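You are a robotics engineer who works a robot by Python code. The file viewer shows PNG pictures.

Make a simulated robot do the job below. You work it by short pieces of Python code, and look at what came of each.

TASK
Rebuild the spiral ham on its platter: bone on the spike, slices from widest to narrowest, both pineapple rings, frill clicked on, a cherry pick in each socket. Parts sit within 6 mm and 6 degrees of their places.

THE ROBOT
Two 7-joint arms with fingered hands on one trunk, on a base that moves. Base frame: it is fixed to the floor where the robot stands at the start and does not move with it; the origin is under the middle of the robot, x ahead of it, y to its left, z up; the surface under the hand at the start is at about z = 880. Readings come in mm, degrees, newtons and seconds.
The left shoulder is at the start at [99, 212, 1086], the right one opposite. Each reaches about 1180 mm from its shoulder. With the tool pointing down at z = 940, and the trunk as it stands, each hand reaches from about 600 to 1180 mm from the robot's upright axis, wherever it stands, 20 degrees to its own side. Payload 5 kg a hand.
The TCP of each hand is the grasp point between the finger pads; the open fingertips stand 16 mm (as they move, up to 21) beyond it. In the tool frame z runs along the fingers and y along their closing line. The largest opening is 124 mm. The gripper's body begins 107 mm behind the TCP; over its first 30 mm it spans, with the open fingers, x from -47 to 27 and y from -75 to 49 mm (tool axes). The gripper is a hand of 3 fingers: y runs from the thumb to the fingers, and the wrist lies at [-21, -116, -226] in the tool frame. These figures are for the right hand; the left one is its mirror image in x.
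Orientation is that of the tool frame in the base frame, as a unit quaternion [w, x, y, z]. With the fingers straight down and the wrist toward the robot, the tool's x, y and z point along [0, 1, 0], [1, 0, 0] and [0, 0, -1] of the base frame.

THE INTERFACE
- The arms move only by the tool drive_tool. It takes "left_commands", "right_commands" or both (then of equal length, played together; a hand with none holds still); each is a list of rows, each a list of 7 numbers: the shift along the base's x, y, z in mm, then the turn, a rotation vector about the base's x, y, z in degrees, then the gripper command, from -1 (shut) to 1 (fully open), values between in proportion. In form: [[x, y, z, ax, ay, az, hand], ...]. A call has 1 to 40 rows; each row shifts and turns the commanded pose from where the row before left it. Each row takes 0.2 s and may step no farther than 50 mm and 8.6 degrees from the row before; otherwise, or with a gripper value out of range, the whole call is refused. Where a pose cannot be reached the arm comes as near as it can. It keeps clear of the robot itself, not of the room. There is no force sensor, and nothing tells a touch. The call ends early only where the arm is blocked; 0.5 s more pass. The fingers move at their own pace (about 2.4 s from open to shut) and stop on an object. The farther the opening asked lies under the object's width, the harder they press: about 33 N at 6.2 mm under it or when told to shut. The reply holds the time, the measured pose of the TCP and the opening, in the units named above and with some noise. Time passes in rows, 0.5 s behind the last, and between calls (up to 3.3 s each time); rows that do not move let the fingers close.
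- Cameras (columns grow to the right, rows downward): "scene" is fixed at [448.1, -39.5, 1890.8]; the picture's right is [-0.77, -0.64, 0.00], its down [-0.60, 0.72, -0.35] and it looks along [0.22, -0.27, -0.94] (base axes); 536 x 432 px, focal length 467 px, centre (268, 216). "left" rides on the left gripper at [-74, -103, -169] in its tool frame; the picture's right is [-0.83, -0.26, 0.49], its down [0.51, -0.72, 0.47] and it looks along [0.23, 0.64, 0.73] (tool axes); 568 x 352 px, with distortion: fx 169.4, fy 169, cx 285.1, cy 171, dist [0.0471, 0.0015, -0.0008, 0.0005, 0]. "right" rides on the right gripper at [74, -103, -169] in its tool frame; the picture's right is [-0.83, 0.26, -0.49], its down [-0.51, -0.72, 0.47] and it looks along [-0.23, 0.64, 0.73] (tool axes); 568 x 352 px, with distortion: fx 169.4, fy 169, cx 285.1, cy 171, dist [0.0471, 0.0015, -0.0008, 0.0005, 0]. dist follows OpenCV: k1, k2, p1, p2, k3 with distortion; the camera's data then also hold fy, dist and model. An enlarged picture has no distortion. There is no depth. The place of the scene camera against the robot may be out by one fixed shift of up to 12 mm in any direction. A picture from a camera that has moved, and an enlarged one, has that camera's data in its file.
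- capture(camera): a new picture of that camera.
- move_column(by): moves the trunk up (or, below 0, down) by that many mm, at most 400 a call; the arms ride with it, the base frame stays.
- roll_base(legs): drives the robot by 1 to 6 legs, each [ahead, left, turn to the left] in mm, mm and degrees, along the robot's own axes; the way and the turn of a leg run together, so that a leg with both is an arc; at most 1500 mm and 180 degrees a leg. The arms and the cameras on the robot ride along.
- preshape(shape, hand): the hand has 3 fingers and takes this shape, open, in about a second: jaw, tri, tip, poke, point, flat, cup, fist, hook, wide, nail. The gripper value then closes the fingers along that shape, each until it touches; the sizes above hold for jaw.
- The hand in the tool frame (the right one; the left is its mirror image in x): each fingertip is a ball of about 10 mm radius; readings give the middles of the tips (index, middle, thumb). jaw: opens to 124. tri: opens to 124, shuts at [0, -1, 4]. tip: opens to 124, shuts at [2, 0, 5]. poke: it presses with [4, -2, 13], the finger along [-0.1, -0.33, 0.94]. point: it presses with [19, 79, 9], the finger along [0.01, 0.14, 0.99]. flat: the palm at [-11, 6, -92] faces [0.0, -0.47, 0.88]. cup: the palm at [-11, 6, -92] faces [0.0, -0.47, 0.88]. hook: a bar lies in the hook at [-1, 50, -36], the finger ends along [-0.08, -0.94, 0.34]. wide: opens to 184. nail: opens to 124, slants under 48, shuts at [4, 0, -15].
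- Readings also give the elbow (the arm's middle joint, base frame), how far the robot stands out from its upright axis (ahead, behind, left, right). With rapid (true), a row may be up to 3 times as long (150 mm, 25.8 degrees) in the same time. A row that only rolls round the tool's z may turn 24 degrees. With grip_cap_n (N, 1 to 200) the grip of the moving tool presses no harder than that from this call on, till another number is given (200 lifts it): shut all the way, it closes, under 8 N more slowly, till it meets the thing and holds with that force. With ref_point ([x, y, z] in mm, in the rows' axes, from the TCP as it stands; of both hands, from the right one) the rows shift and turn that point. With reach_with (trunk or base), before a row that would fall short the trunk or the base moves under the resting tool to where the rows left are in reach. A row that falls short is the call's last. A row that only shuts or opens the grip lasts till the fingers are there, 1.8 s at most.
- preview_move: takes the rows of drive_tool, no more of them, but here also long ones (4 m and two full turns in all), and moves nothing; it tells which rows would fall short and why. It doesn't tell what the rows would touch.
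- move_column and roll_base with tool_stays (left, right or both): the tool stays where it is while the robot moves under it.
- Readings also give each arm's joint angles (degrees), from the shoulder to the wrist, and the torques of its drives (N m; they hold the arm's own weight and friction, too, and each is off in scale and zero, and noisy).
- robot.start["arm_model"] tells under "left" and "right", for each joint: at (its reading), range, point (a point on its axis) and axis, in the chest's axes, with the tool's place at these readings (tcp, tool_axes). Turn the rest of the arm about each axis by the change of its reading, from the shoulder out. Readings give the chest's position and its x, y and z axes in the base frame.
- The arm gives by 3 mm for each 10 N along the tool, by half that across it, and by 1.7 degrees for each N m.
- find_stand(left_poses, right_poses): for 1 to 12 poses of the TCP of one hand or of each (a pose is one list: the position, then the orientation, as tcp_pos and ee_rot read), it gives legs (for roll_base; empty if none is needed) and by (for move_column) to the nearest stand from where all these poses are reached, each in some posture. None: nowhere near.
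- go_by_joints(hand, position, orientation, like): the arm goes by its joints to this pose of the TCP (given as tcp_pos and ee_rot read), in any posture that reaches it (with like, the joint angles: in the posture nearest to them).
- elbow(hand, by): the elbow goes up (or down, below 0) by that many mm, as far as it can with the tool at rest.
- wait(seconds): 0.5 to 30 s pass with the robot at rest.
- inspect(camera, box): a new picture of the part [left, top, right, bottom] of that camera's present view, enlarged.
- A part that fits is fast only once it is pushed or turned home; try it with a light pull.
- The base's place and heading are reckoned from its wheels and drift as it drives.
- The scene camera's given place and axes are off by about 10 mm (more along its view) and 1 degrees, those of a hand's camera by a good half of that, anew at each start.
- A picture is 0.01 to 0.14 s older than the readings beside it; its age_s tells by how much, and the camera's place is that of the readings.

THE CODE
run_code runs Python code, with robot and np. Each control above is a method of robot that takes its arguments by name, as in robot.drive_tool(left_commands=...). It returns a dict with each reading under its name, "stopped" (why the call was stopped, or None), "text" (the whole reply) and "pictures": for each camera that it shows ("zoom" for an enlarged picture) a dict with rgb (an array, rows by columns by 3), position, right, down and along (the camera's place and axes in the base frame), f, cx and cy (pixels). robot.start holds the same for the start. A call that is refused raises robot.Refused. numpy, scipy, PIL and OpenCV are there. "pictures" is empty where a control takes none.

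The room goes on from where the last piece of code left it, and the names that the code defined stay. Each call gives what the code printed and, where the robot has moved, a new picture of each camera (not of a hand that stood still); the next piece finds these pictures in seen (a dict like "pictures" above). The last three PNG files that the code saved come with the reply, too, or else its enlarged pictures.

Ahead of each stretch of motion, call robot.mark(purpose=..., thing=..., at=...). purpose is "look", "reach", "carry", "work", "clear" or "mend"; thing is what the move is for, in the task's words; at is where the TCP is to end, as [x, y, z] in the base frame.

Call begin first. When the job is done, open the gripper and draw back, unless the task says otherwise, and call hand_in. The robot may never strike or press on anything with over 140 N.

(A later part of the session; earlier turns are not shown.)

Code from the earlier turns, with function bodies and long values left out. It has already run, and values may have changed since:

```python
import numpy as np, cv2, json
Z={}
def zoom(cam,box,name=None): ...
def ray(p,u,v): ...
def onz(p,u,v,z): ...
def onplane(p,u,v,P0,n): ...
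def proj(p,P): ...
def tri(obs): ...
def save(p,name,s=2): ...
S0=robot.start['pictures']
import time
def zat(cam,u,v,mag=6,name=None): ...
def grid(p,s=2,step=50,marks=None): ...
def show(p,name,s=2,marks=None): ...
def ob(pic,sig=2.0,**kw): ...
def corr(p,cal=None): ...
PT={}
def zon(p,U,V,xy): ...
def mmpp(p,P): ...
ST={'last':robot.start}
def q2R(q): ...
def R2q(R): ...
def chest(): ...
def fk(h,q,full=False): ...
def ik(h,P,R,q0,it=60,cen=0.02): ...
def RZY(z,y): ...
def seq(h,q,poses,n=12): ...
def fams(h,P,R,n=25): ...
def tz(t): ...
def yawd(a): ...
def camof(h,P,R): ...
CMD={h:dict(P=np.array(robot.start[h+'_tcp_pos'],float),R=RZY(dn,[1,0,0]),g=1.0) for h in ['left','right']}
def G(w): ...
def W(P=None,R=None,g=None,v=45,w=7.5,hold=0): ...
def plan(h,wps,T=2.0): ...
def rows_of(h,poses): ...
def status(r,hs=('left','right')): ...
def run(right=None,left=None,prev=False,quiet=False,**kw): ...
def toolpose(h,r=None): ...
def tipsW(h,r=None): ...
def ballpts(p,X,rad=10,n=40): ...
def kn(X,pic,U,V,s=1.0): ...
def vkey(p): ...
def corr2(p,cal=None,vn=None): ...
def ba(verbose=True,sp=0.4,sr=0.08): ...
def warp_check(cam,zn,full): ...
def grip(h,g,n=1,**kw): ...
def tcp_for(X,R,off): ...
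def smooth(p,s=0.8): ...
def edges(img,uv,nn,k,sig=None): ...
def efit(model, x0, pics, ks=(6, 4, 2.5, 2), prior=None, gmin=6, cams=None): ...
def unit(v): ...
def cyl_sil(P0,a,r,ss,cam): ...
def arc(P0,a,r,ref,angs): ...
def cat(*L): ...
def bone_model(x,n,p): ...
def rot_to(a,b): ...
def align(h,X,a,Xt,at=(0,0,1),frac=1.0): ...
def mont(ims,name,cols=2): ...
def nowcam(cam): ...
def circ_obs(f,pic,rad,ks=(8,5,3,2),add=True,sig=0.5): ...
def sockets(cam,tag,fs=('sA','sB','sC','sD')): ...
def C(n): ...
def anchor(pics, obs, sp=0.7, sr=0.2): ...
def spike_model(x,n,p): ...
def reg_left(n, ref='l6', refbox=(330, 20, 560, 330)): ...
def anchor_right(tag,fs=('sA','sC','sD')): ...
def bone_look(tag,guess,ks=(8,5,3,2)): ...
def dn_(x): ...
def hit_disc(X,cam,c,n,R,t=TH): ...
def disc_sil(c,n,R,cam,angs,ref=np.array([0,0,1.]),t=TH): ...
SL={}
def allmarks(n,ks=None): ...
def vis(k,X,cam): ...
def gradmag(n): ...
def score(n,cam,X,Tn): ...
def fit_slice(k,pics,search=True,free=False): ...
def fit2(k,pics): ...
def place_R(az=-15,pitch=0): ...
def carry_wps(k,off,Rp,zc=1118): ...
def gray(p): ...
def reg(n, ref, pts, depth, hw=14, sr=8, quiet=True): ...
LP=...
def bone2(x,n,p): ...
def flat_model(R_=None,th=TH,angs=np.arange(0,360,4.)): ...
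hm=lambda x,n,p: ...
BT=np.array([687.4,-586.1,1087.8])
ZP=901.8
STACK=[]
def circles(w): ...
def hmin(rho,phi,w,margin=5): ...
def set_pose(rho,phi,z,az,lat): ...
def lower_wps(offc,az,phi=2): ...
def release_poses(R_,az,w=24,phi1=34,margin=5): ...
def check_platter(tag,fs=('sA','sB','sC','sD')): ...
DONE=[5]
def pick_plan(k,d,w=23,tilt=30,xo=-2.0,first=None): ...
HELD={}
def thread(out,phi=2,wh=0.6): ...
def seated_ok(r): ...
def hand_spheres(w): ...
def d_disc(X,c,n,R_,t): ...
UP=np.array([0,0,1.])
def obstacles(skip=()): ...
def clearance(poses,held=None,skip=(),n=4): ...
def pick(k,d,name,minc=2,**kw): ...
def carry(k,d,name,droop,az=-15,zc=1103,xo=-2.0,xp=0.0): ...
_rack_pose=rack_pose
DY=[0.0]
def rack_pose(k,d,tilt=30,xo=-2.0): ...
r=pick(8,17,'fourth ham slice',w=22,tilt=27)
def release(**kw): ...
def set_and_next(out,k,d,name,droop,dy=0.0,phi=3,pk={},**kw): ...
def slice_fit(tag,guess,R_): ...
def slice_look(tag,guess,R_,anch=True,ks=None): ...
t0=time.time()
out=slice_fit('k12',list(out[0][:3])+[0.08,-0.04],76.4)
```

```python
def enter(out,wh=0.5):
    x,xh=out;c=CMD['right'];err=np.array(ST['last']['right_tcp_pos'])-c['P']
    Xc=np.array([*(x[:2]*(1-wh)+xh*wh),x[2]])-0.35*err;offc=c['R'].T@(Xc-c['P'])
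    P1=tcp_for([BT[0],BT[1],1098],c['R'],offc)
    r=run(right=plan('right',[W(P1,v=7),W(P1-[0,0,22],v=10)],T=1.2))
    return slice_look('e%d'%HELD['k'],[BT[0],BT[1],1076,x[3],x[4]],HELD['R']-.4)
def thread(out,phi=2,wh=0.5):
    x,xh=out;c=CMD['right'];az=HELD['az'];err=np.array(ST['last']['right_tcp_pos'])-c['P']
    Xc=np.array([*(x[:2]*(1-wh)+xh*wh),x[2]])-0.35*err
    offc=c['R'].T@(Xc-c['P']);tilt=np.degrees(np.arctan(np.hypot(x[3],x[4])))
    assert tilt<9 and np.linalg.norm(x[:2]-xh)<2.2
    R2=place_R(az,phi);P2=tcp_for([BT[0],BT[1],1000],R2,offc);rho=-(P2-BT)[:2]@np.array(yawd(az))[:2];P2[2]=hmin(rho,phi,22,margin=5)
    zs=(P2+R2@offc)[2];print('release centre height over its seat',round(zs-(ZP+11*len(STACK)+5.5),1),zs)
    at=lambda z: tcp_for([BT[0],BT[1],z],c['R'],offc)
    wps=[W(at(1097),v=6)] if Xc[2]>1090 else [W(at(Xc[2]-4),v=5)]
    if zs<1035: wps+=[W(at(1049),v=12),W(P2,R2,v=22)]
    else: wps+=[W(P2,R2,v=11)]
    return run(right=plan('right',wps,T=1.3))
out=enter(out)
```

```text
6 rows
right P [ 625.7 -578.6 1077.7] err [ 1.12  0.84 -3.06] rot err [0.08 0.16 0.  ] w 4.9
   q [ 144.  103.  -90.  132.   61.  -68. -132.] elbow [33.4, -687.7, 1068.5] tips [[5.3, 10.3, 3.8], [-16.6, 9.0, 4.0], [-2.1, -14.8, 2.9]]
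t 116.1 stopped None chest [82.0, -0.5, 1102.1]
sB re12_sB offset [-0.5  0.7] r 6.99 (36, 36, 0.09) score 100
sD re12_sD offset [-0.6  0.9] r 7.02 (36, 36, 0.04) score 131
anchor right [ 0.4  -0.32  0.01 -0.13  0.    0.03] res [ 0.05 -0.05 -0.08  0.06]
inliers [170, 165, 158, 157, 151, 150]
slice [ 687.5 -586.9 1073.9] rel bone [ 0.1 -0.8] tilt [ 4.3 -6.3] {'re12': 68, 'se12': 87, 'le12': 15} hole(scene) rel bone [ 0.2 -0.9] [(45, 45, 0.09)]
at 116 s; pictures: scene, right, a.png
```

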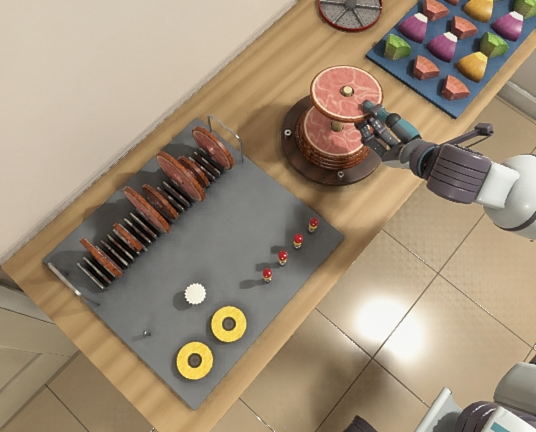

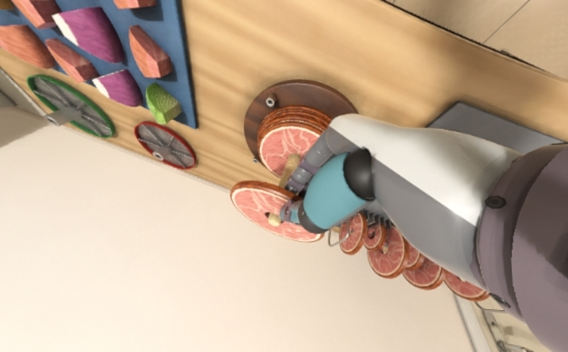

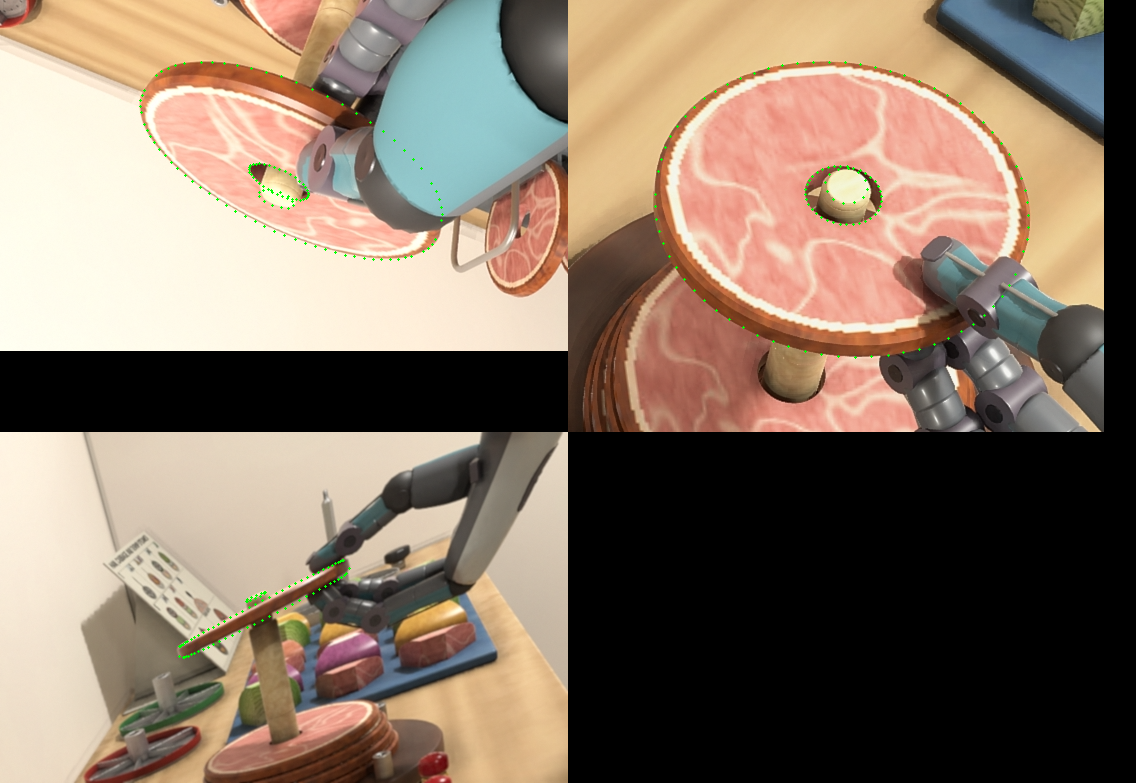

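```python
out=set_and_next(out,4,18,'sixth ham slice',4.5,phi=1,xp=-2.0,zc=1103)
```

```text
release centre height over its seat 48.6 999.8785982004971
7 rows
right P [ 626.4 -579.1 1004.3] err [ 1.44 -0.76 -2.43] rot err [0.   0.16 0.05] w 5.1
   q [ 138.  104.  -95.  134.   54.  -61. -128.] elbow [18.4, -682.6, 1067.9] tips [[7.2, 11.7, 5.0], [-14.7, 9.1, 4.1], [1.2, -16.0, 3.4]]
t 118.0 stopped None chest [82.0, -0.3, 1100.3]
8 rows
right P [ 582.5 -568.4  973.2] err [-0.49 -1.3  -2.17] rot err [-0.2  -0.25 -0.35] w 26.4
   q [ 137.   95.  -85.  123.   87.  -92. -138.] elbow [88.7, -691.2, 1093.1] tips [[8.5, 21.4, 4.7], [-16.0, 22.1, 6.0], [0.4, -22.9, 2.3]]
t 121.0 stopped None chest [81.9, -0.1, 1100.3]
sA sp12 offset [-0.  0.] r 7.12 (36, 36, 0.07) score 130
clearance [('slot3', (27.0, 16)), ('slot6', (28.6, 16)), ('st4', (39.5, 0)), ('slot7', (41.8, 16))]
18 rows
right P [ 834.6 -249.  1008.5] err [ 0.46 -1.18 -3.19] rot err [ 0.25  0.09 -0.04] w 24.5
   q [134.  59. -87.  96. 111. -56. -65.] elbow [370.8, -605.0, 1134.2] tips [[8.5, 21.4, 4.7], [-16.1, 21.0, 5.1], [0.4, -22.9, 2.3]]
t 125.1 stopped None chest [80.9, 0.4, 1104.6]
clearance [('Hneck', (14.2, 20)), ('Hslot3', (25.9, 0)), ('neck', (36.0, 20)), ('Hbone', (38.7, 20))]
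grip 6.5 [[9.6, 10.8, 4.9], [-15.5, 11.2, 3.8], [1.1, -14.1, 2.9]]
25 rows
right P [ 630.7 -573.7 1104.6] err [ 1.14 -1.03 -2.03] rot err [-0.01 -0.11  0.28] w 4.9
   q [ 144.  101.  -87.  131.   64.  -71. -132.] elbow [48.0, -689.4, 1075.3] tips [[15.8, 7.1, 3.7], [-14.5, 12.5, 5.2], [-0.1, -15.2, 3.0]]
t 132.3 stopped None chest [82.4, -0.1, 1101.8]
sB rk4_sB offset [-0.7  0.6] r 7.08 (36, 36, 0.08) score 110
sD rk4_sD offset [-0.9  0.6] r 7.03 (36, 36, 0.04) score 137
anchor right [ 0.77 -0.2  -0.09 -0.07 -0.01  0.  ] res [ 0.04 -0.09 -0.06  0.11]
inliers [185, 119, 112, 109, 101, 98]
slice [ 684.6 -587.8 1104.7] rel bone [-2.8 -1.7] tilt [4.2 6.5] {'rk4': 67, 'sk4': 93, 'lk4': 25} hole(scene) rel bone [-2.8 -2.1] [(45, 45, 0.06)]
in tool [ 0.4  1.9 57.1] planned [-2.   3.6 59.3]
at 132 s; pictures: scene, right, b.png, a.png
```

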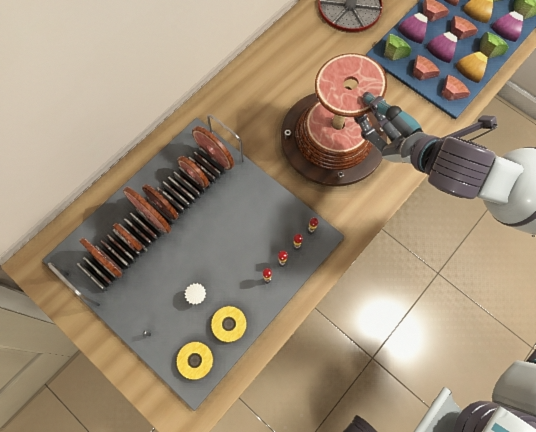

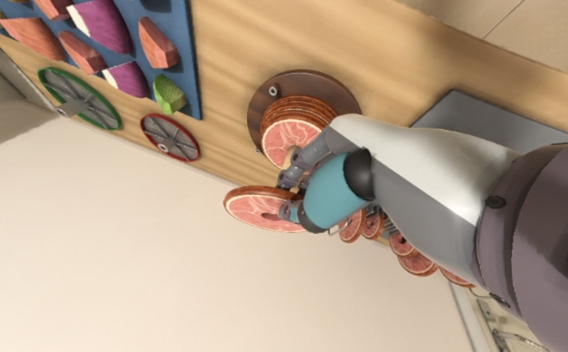

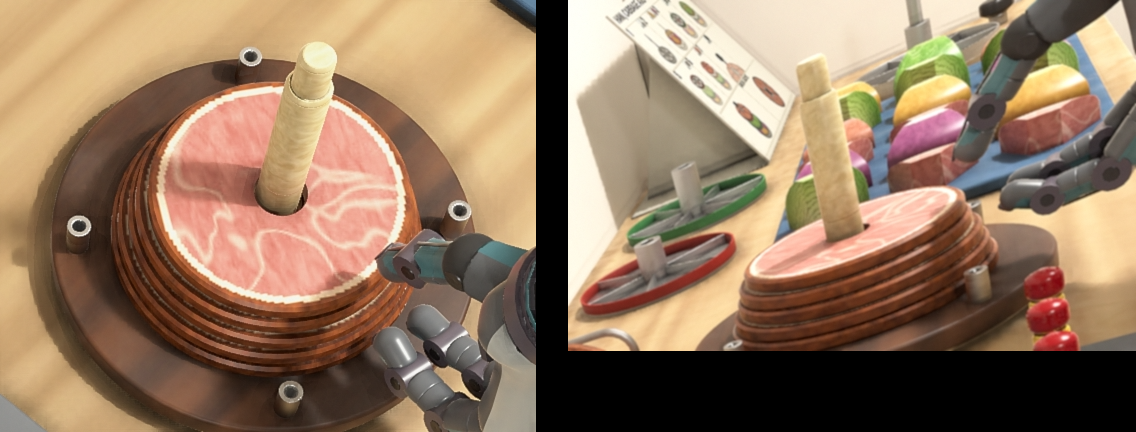

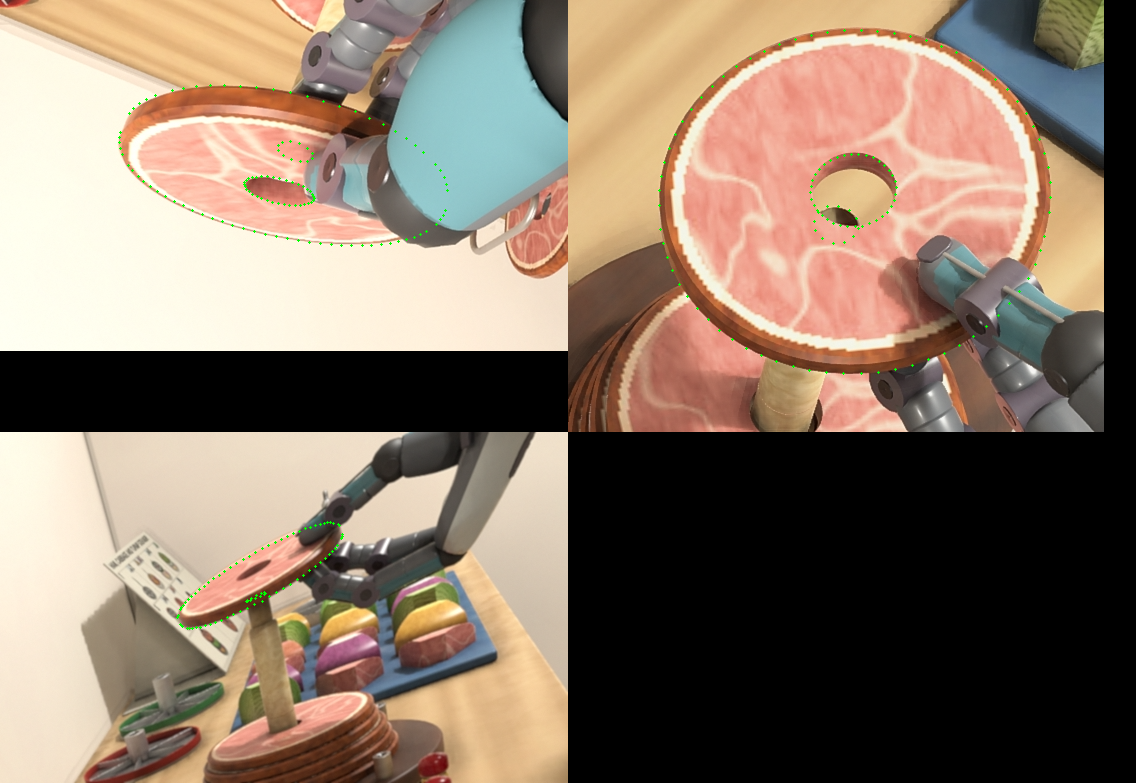

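```python
out=enter(out)
```

```text
5 rows
right P [ 634.4 -571.3 1075.1] err [ 1.67 -0.21 -2.1 ] rot err [-0.08 -0.16  0.  ] w 5.6
   q [ 142.  102.  -88.  132.   60.  -68. -130.] elbow [39.8, -688.3, 1077.0] tips [[9.7, 10.4, 3.9], [-15.1, 11.8, 5.5], [-1.9, -14.1, 3.1]]
t 133.6 stopped None chest [82.5, -0.2, 1101.8]
sB re4_sB offset [-0.1  1.1] r 6.99 (34, 36, 0.1) score 101
sD re4_sD offset [-0.4  1.2] r 6.99 (36, 36, 0.04) score 140
anchor right [ 0.35 -0.39 -0.02 -0.15  0.03 -0.  ] res [ 0.04 -0.05 -0.07  0.06]
inliers [211, 209, 208, 206, 205, 165]
slice [ 688.7 -580.9 1073.6] rel bone [1.3 5.2] tilt [3.7 3.6] {'re4': 67, 'se4': 96, 'le4': 48} hole(scene) rel bone [1.3 5.1] [(37, 45, 0.07)]
at 134 s; pictures: scene, right, a.png
```

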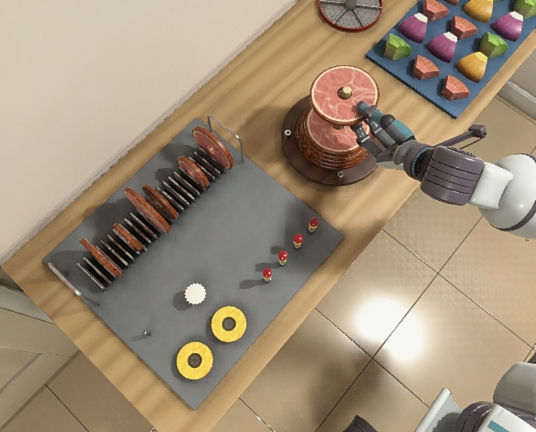

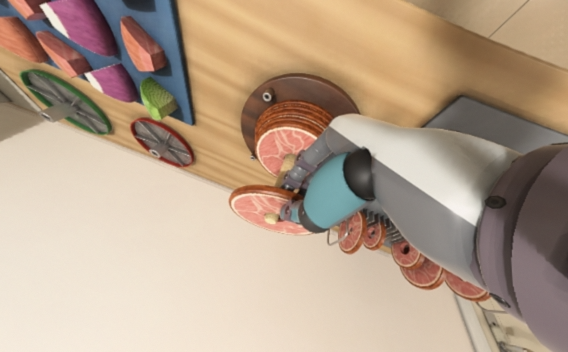

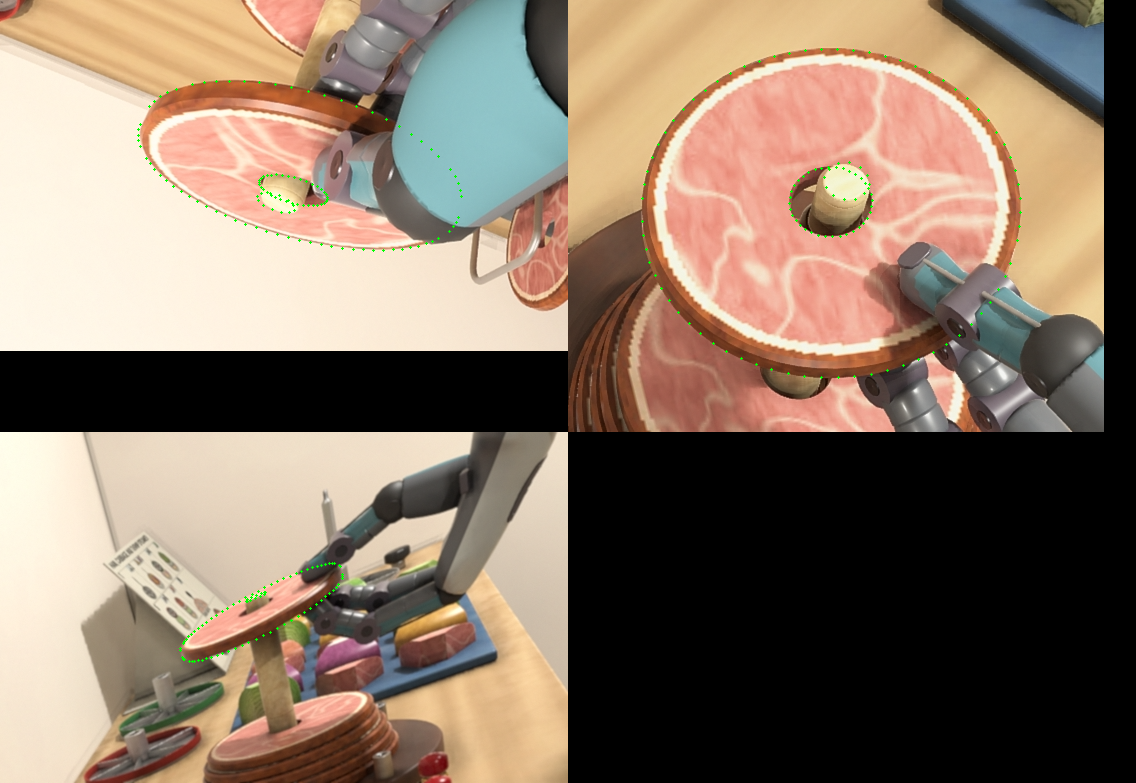

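```python
CAP=[200]
_grip=grip
def grip(h,g,n=1,**kw):
    kw.setdefault('grip_cap_n',CAP[0]);return _grip(h,g,n,**kw)
CAP[0]=22
out=set_and_next(out,7,16,'seventh ham slice',5.0,dy=1.0,phi=2,pk=dict(w=22),xp=-2.0,zc=1104)
```

```text
release centre height over its seat 50.7 1013.0299073444676
6 rows
right P [ 633.8 -578.2 1016.2] err [ 1.65 -1.84 -1.69] rot err [ 0.16 -0.29  0.05] w 5.2
   q [ 138.  103.  -92.  132.   56.  -63. -128.] elbow [27.6, -684.8, 1069.2] tips [[14.0, 10.5, 3.5], [-15.1, 10.9, 4.1], [0.8, -15.5, 3.0]]
t 135.3 stopped None chest [83.0, -0.1, 1097.3]
8 rows
right P [ 587.2 -564.9  984.5] err [-0.85 -0.35 -1.7 ] rot err [0.1  0.04 0.06] w 25.3
   q [ 136.   94.  -83.  122.   88.  -93. -138.] elbow [97.2, -691.9, 1092.3] tips [[7.2, 22.0, 4.9], [-14.5, 21.3, 5.3], [-0.4, -22.7, 2.8]]
t 138.4 stopped None chest [82.9, -0.1, 1097.3]
sA sp4 offset [-0.  0.] r 7.12 (36, 36, 0.06) score 130
clearance [('slot6', (7.2, 16)), ('st5', (38.9, 0)), ('st4', (40.9, 0)), ('slot9', (42.7, 16))]
18 rows
right P [ 836.6 -144.8 1001.8] err [-0.07 -0.25 -2.8 ] rot err [-0.02 -0.13 -0.1 ] w 23.9
   q [134.  51. -88.  99. 103. -52. -53.] elbow [424.4, -561.0, 1143.0] tips [[8.2, 22.3, 5.7], [-14.5, 21.3, 5.3], [-0.1, -22.2, 2.8]]
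t 142.4 stopped None chest [81.9, 0.3, 1105.0]
clearance [('Hneck', (12.9, 20)), ('Hslot6', (27.7, 0)), ('neck', (33.0, 20)), ('Hbone', (38.5, 21))]
grip 6.6 [[8.3, 12.4, 4.3], [-15.6, 13.0, 5.0], [0.5, -13.7, 3.0]]
25 rows
right P [ 632.5 -575.8 1105.3] err [-0.27 -2.27 -2.56] rot err [0.14 0.21 0.18] w 6.7
   q [ 145.  100.  -87.  131.   64.  -71. -133.] elbow [47.3, -690.1, 1077.6] tips [[9.3, 11.8, 4.5], [-15.8, 13.6, 4.0], [0.5, -13.7, 3.0]]
t 149.4 stopped None chest [82.1, -0.1, 1101.5]
sB rk7_sB offset [-1.4  1.1] r 7.04 (36, 36, 0.09) score 111
sD rk7_sD offset [-1.   1.1] r 6.97 (36, 36, 0.05) score 140
anchor right [ 0.34 -0.27  0.07 -0.13 -0.08 -0.01] res [ 0.02 -0.03 -0.05  0.04]
inliers [172, 158, 157, 156, 155, 152]
slice [ 685.4 -587.2 1102.6] rel bone [-2.  -1.1] tilt [ 2.1 -0.3] {'rk7': 63, 'sk7': 100, 'lk7': 9} hole(scene) rel bone [-1.8 -1.3] [(45, 45, 0.07)]
in tool [-0.4  5.2 54.4] planned [-2.   3.9 56. ]
at 149 s; pictures: scene, right, b.png, a.png
```

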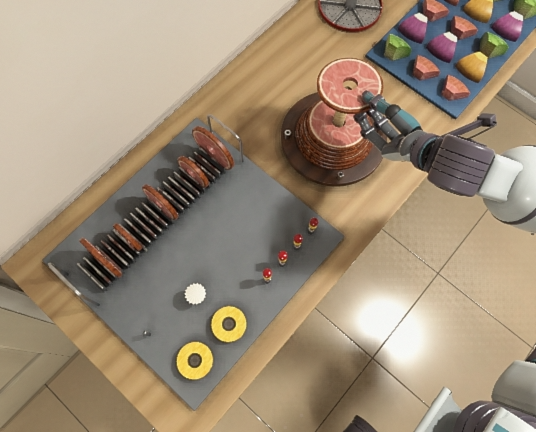

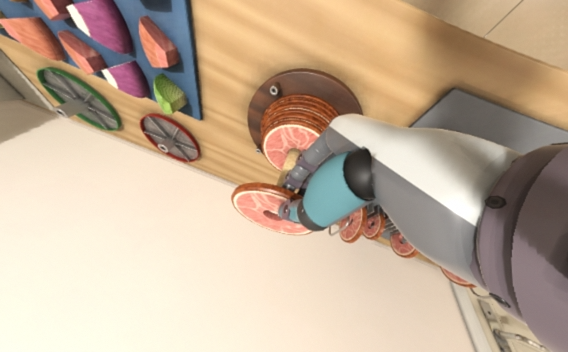

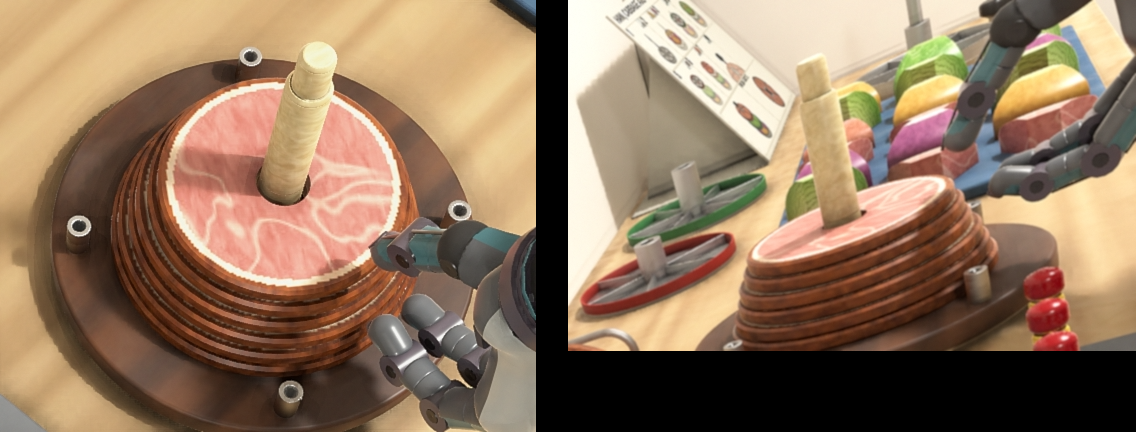

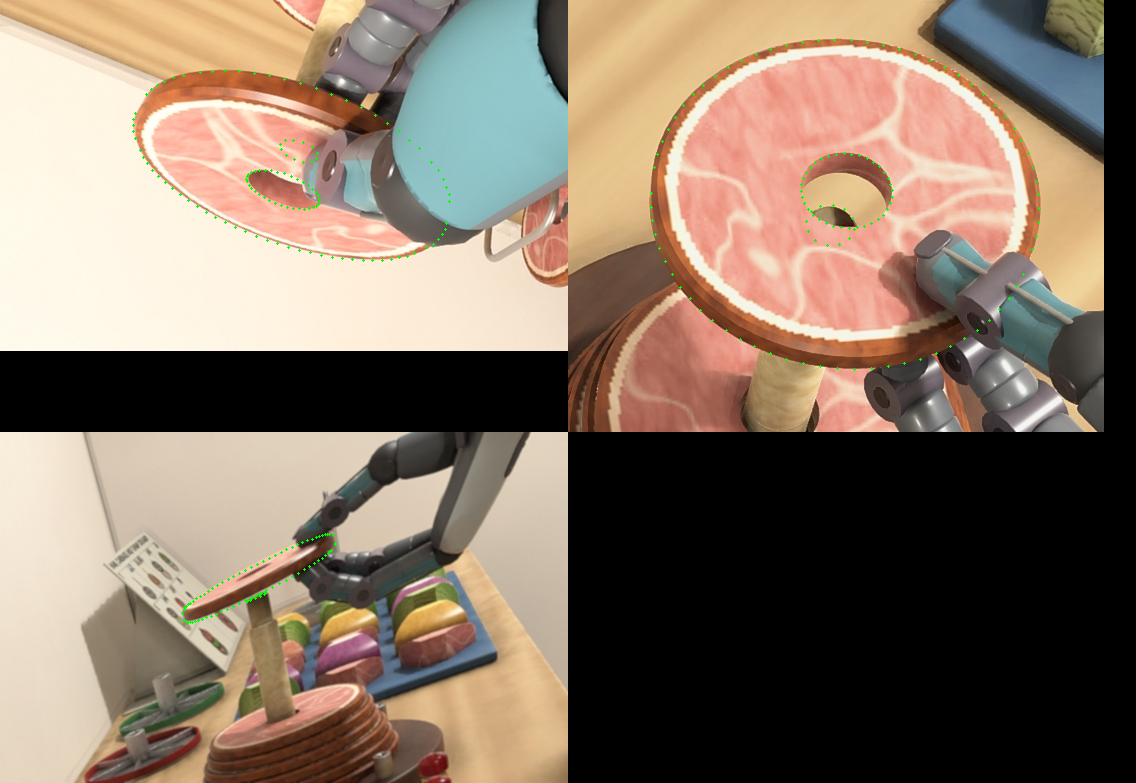

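```python
def release_poses(R_,az,w=24,phi1=34,margin=5):
    c=CMD['right'];u=np.array(yawd(az));rho0=-(c['P']-BT)[:2]@u[:2];lat=(c['P']-BT)[:2]@place_R(az)[:2,0];phi0=np.degrees(np.arcsin(-c['R'][2,2]))
    out=[(c['P'],c['R'],G(w))];n=5;z=c['P'][2]
    for i in range(1,n+1):
        s=i/n;phi=phi0+(phi1-phi0)*s;f=np.radians(phi)
        rho=max(rho0+(R_+2-rho0)*s**1.4,3.5*np.cos(f)+23.5*np.sin(f)+9.5+13+4.5)
        z=max(hmin(rho,phi,w,margin),z-10);out.append(set_pose(rho,phi,z,az,lat)+(G(w),))
    for dr,dp,dz in [(10,1,-5),(25,3,2)]:
        z=max(hmin(rho+dr,phi1+dp,w,margin),z+dz);out.append(set_pose(rho+dr,phi1+dp,z,az,lat)+(G(w),))
    return out
p=C('s_end')
for uv in [(548,72),(690,158),(812,270),(855,330),(876,527)]: print(onplane(p,uv[0]/2,uv[1]/2,PT['hf'],dn_(SL[1])))
print(PT['hf'],tri([(p,548/2,72/2),(C('r_end6'),1008/2,178/2)]))
r=thread(out,phi=4)
if seated_ok(r): release()
```

```text
[ 908.6 -391.9  991.7]
[ 863.1 -390.9 1005.3]
[ 826.7 -390.2  998.7]
[ 814.5 -389.9  986.5]
[ 813.  -389.9  891.6]
[ 813.4 -389.9  891.5] (array([ 907.4, -391. ,  994.1]), [0.1, 0.1])
release centre height over its seat 44.7 1018.0177722225021
8 rows
right P [ 634.2 -574.3 1024.4] err [-0.81 -1.08 -1.75] rot err [ 0.05  0.04 -0.06] w 7.1
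   q [ 140.  102.  -92.  132.   59.  -66. -130.] elbow [39.6, -686.6, 1071.6] tips [[8.0, 12.5, 3.5], [-15.8, 13.6, 4.0], [0.5, -13.7, 3.0]]
t 151.4 stopped None chest [82.1, -0.2, 1101.2]
8 rows
right P [ 595.2 -564.4  994.2] err [-0.9  -1.6  -3.66] rot err [ 0.18 -0.15  0.21] w 24.5
   q [ 139.   93.  -84.  121.   88.  -94. -138.] elbow [109.3, -690.8, 1090.7] tips [[7.2, 22.5, 5.3], [-14.6, 22.0, 4.6], [-0.3, -23.0, 4.8]]
t 154.5 stopped None chest [82.0, -0.1, 1101.2]
sA sp7 offset [-0.  0.] r 7.12 (36, 36, 0.06) score 130
at 155 s; pictures: scene, right, b.png
```

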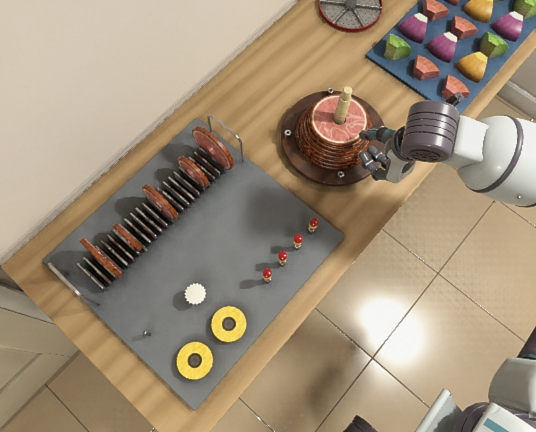

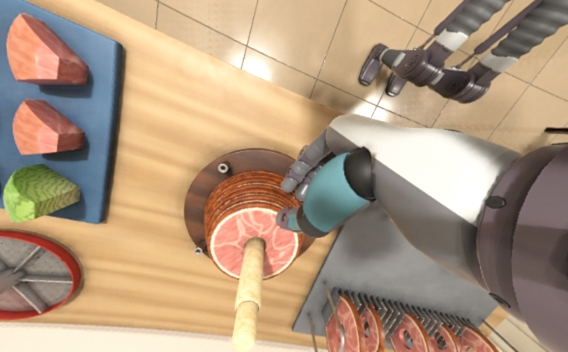

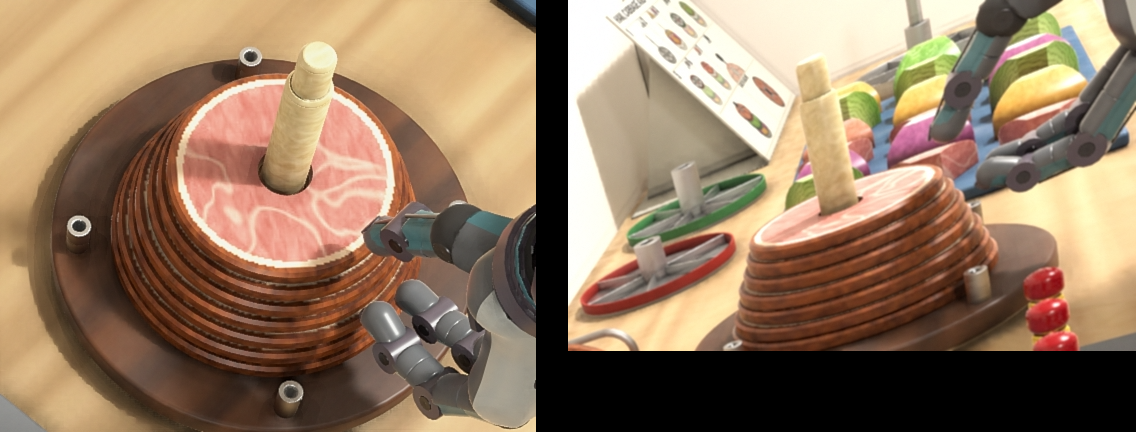

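```python
_obst=obstacles
HP=np.array([[813,-390,891],[814,-390,985],[826,-390.2,1000],[863,-391,1004],[897,-391.6,1001],[909,-392,988],[910,-392,891]],float)
def obstacles(skip=()):
    O=_obst(skip);O.pop('hoopR',None)
    pts=np.concatenate([np.linspace(HP[i],HP[i+1],int(np.linalg.norm(HP[i+1]-HP[i])/9)+2)[:-1] for i in range(6)])
    for i,q in enumerate(pts): O['hoop%d'%i]=(q,np.array([0,1.,0]),5,6)
    return O
for tilt in (15,22,30,38):
    DY[0]=2.0;P,R=rack_pose(1,13,tilt);print(tilt,end=' ');clearance([(P,R,G(22))],skip=('slot1',),n=1)
CAP[0]=20;out=None
r=pick(1,13,'eighth ham slice',w=22,tilt=25,minc=4)
if r is not None and not r['stopped']: out=carry(1,13,'eighth ham slice',3.5,xp=-1.0,zc=1104)
```

```text
15 clearance [('hoop17', (3.9, 0))]
22 clearance [('hoop15', (3.2, 0))]
30 clearance [('hoop14', (1.5, 0))]
38 clearance [('hoop14', (1.0, 0))]
clearance [('hoop15', (2.6, 16)), ('hoop16', (3.4, 16)), ('hoop14', (3.7, 16)), ('hoop17', (6.3, 16))]
at 155 s; pictures: none, as the robot has not moved
```

```python
DY[0]=2.5
r=pick(1,11,'eighth ham slice',w=21,tilt=14,minc=4.5)
if r is not None and not r['stopped']: out=carry(1,11,'eighth ham slice',4.0,xp=-1.0,zc=1104)
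```

```text
clearance [('hoop17', (5.7, 16)), ('hoop16', (6.0, 16)), ('hoop18', (7.0, 16)), ('hoop15', (8.5, 16))]
18 rows
right P [ 847.7 -348.2 1001.8] err [-0.15 -1.1  -3.62] rot err [ 0.07 -0.14 -0.04] w 21.3
   q [134.  56. -86.  76. 122. -76. -73.] elbow [395.8, -587.1, 1141.8] tips [[7.5, 20.2, 5.1], [-14.7, 20.2, 4.5], [-0.3, -20.9, 4.5]]
t 158.4 stopped None chest [82.2, -0.0, 1103.3]
clearance [('Hhoop14', (7.9, 4)), ('Hhoop13', (8.6, 4)), ('Hhoop12', (10.6, 4)), ('Hhoop15', (11.5, 4))]
grip 6.9 [[9.6, 12.3, 5.1], [-16.3, 13.3, 5.2], [-0.4, -14.1, 3.2]]
25 rows
right P [ 633.7 -574.1 1104.5] err [ 0.29 -1.43 -2.36] rot err [ 0.09  0.28 -0.11] w 6.9
   q [ 144.  100.  -86.  131.   64.  -71. -132.] elbow [49.8, -690.8, 1077.9] tips [[7.7, 12.2, 4.5], [-15.2, 11.9, 4.4], [1.1, -13.8, 2.6]]
t 165.0 stopped None chest [82.5, 0.8, 1099.9]
sB rk1_sB offset [-1.1  0.3] r 7.02 (36, 36, 0.1) score 109
sD rk1_sD offset [-1.2  0.5] r 6.99 (36, 36, 0.05) score 138
anchor right [ 0.81 -0.19 -0.06 -0.07 -0.03  0.06] res [ 0.05 -0.08 -0.08  0.1 ]
inliers [189, 181, 169, 168, 148, 137]
slice [ 686.3 -587.4 1103.2] rel bone [-1.1 -1.3] tilt [ 1.4 -1.5] {'rk1': 85, 'sk1': 72, 'lk1': 32} hole(scene) rel bone [-0.8 -1.7] [(45, 45, 0.07)]
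in tool [ 0.5  3.6 54.9] planned [-1.   2.9 55.6]
at 165 s; pictures: scene, right, a.png
```

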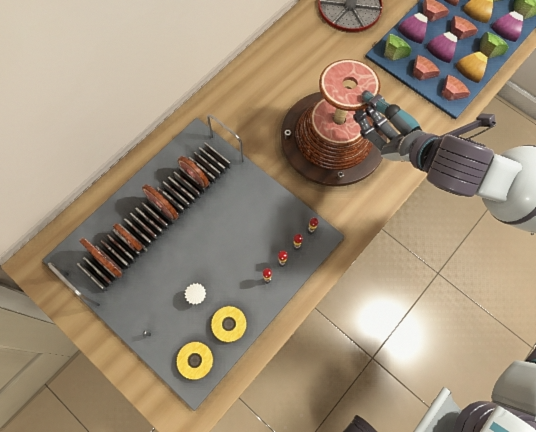

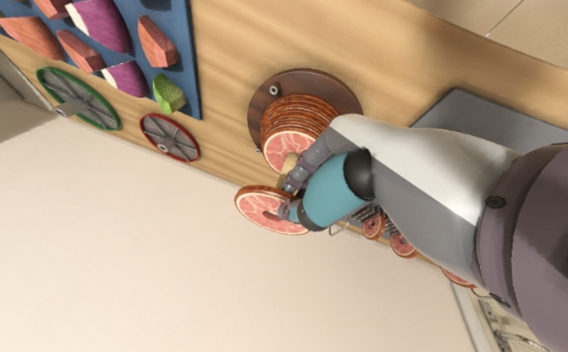

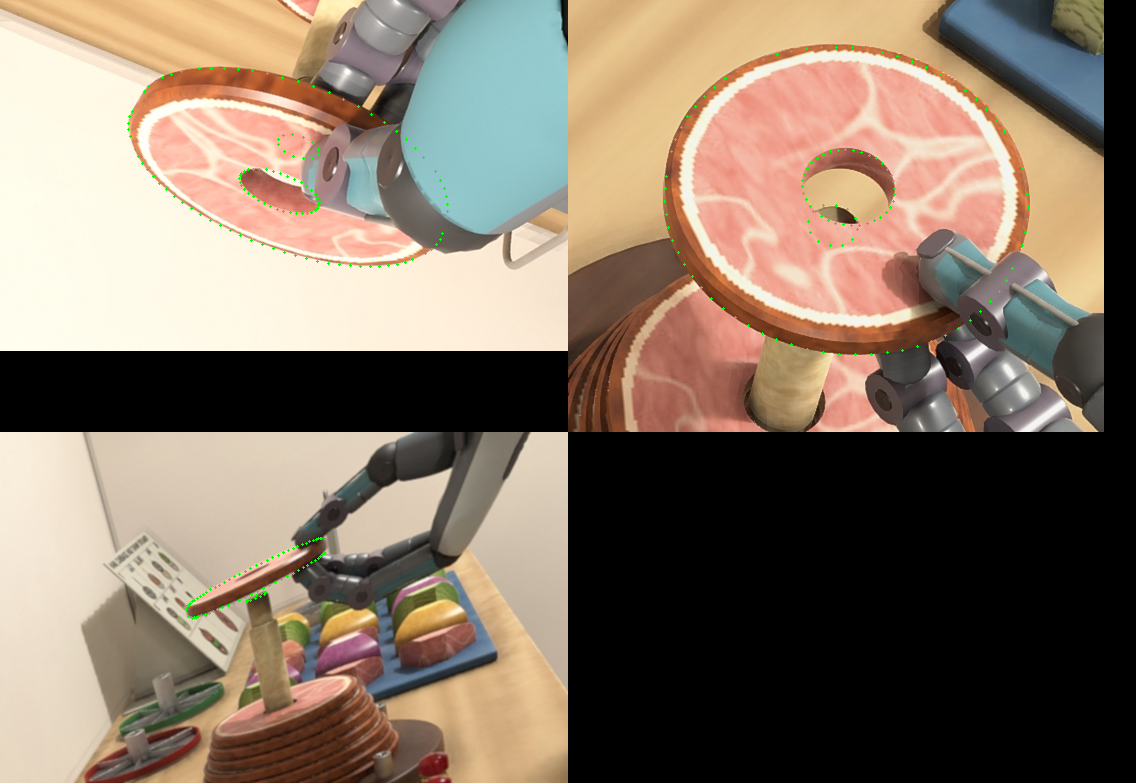

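```python
CAP[0]=18
out=set_and_next(out,11,12,'ninth ham slice',3.0,phi=6,xp=-0.5,zc=1103)
```

```text
release centre height over its seat 40.5 1024.809746834085
8 rows
right P [ 633.8 -573.1 1030.6] err [-1.24 -1.26 -2.73] rot err [ 0.21  0.16 -0.03] w 6.9
   q [ 139.  101.  -90.  131.   63.  -69. -132.] elbow [44.3, -687.0, 1075.2] tips [[7.7, 12.2, 4.5], [-15.2, 11.9, 4.4], [1.1, -13.8, 2.6]]
t 167.0 stopped None chest [82.9, 0.5, 1099.0]
8 rows
right P [ 602.6 -563.9 1005.6] err [ 0.94 -1.   -3.3 ] rot err [ 0.34 -0.1   0.09] w 26.4
   q [ 138.   92.  -83.  120.   89.  -95. -138.] elbow [117.8, -690.3, 1095.1] tips [[8.4, 20.6, 4.5], [-15.7, 21.8, 4.1], [0.3, -23.0, 3.2]]
t 170.1 stopped None chest [82.7, 0.6, 1099.0]
sA sp1 offset [-0.   0.1] r 7.12 (36, 36, 0.06) score 130
clearance [('hoopL', (20.0, 18)), ('slot9', (35.6, 18)), ('st7', (38.2, 0)), ('st6', (39.1, 0))]
20 rows
right P [840.2 -10.3 985.7] err [-1.98 -0.83 -1.61] rot err [-0.22 -0.27 -0.05] w 23.1
   q [134.  39. -89.  98.  93. -49. -39.] elbow [488.1, -483.5, 1150.8] tips [[7.5, 21.9, 5.0], [-16.4, 21.8, 5.5], [0.3, -23.0, 3.2]]
t 174.5 stopped None chest [81.2, 0.2, 1103.9]
clearance [('Hneck', (11.9, 19)), ('neck', (25.1, 19)), ('bone', (32.8, 19)), ('Hbone', (37.3, 20))]
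grip 6.1 [[8.2, 10.5, 4.5], [-15.7, 11.5, 5.7], [0.3, -15.4, 3.2]]
24 rows
right P [ 641.9 -575.7 1101.8] err [ 1.9  -1.78 -2.75] rot err [0.21 0.26 0.  ] w 5.0
   q [ 149.  100.  -91.  130.   63.  -71. -133.] elbow [58.3, -686.7, 1072.6] tips [[8.2, 10.5, 4.5], [-15.7, 11.5, 5.7], [0.3, -15.4, 3.2]]
t 181.3 stopped None chest [81.3, -1.2, 1102.6]
sB rk11_sB offset [-0.8  0.5] r 7.03 (36, 36, 0.12) score 97
sD rk11_sD offset [-0.5  1.1] r 6.97 (36, 36, 0.03) score 150
anchor right [-0.04 -0.33  0.16 -0.19 -0.03  0.16] res [ 0.06  0.04 -0.09 -0.04]
inliers [161, 158, 157, 156, 136, 129]
slice [ 688.9 -583.3 1101.5] rel bone [1.5 2.8] tilt [ 1.3 -3.3] {'rk11': 72, 'sk11': 62, 'lk11': 27} hole(scene) rel bone [1.7 1.3] [(45, 45, 0.16)]
in tool [-3.6  3.  49.6] planned [-0.5  1.5 48.9]
at 181 s; pictures: scene, right, b.png, a.png
```

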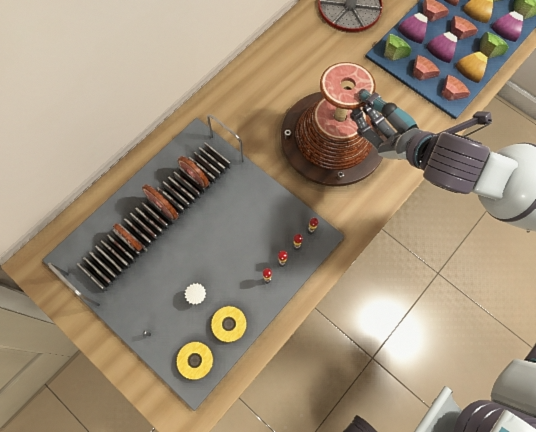

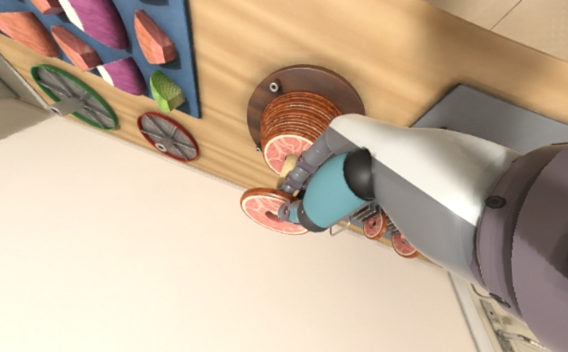

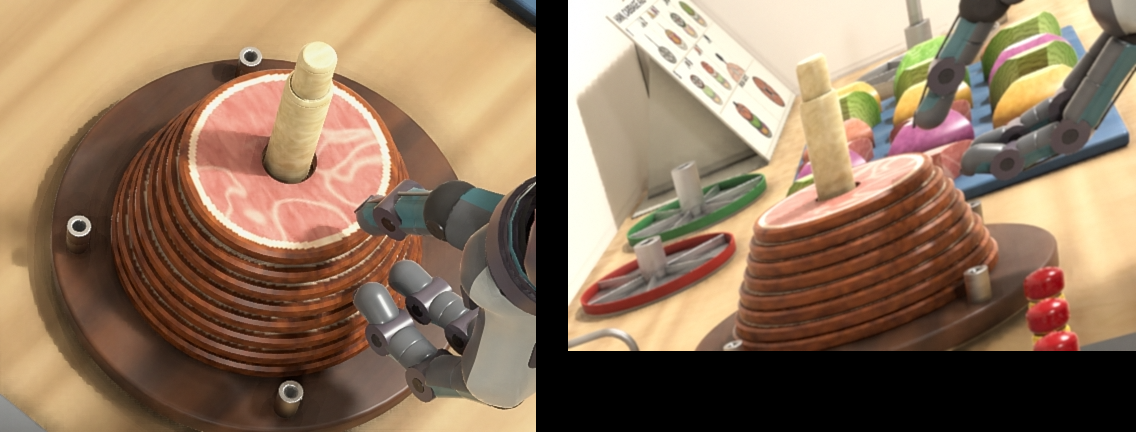

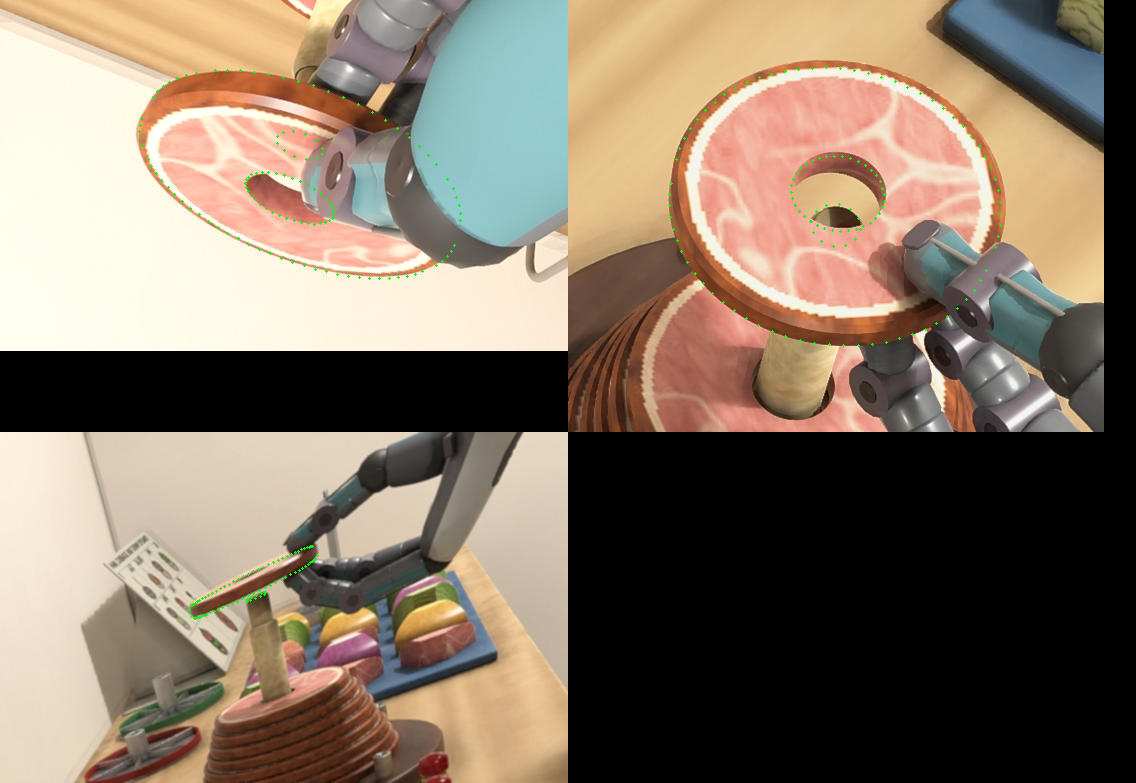

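```python
CAP[0]=16
out=set_and_next(out,6,11,'tenth ham slice',2.5,phi=6,xp=-1.5,zc=1103)
```

```text
release centre height over its seat 41.9 1037.232741022024
8 rows
right P [ 639.8 -578.1 1042.4] err [ 0.26 -1.41 -2.01] rot err [0.06 0.24 0.15] w 5.0
   q [ 145.  100.  -93.  130.   64.  -71. -133.] elbow [52.8, -686.9, 1067.3] tips [[8.2, 10.5, 4.5], [-15.7, 11.5, 5.7], [0.3, -15.4, 3.2]]
t 183.3 stopped None chest [81.6, 0.4, 1098.3]
8 rows
right P [ 603.8 -568.5 1017.9] err [-2.44 -0.74 -2.17] rot err [ 0.19 -0.08  0.02] w 24.2
   q [ 144.   91.  -86.  118.   89.  -97. -138.] elbow [118.7, -691.0, 1096.3] tips [[8.8, 21.2, 4.5], [-15.4, 21.6, 4.9], [0.0, -22.7, 2.9]]
t 186.4 stopped None chest [81.6, 0.4, 1098.3]
sA sp11 offset [0.  0.1] r 7.12 (36, 36, 0.07) score 130
clearance [('st8', (37.3, 0)), ('st7', (38.1, 0)), ('st6', (42.2, 0)), ('div7m', (45.3, 16))]
18 rows
right P [ 841.  -179.7  979.6] err [-0.52 -0.19  0.73] rot err [ 0.48 -0.13 -0.1 ] w 24.2
   q [134.  54. -91.  98. 106. -50. -59.] elbow [406.0, -576.3, 1139.6] tips [[8.8, 21.2, 4.5], [-15.4, 21.6, 4.9], [0.0, -22.7, 2.9]]
t 190.5 stopped None chest [81.2, 0.5, 1105.4]
clearance [('Hneck', (13.7, 19)), ('neck', (21.0, 19)), ('bone', (28.9, 19)), ('Hbone', (38.5, 20))]
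grip 6.7 [[8.1, 9.8, 4.7], [-16.1, 10.8, 4.4], [0.1, -15.8, 2.9]]
24 rows
right P [ 641.9 -578.7 1103.1] err [-1.78 -2.76 -0.84] rot err [0.42 0.12 0.34] w 6.8
   q [ 144.  100.  -87.  130.   64.  -70. -133.] elbow [56.9, -689.2, 1079.9] tips [[8.1, 9.8, 4.7], [-16.1, 10.6, 4.1], [0.1, -15.8, 2.9]]
t 197.4 stopped None chest [83.0, -1.0, 1100.9]
sB rk6_sB offset [-0.  -0.1] r 7.08 (36, 36, 0.1) score 111
sD rk6_sD offset [-0.7  0.2] r 7.01 (36, 36, 0.03) score 141
anchor right [ 0.89 -0.14 -0.23 -0.04  0.05  0.05] res [ 0.06 -0.11 -0.08  0.13]
inliers [217, 177, 171, 171, 161, 129]
slice [ 686.3 -586.2 1104.7] rel bone [-1.1 -0.1] tilt [ 1.7 -2.1] {'rk6': 74, 'sk6': 101, 'lk6': 42} hole(scene) rel bone [-0.9 -0.3] [(45, 45, 0.06)]
in tool [-1.1 -0.8 43.8] planned [-1.5  0.9 44.9]
at 197 s; pictures: scene, right, b.png, a.png
```

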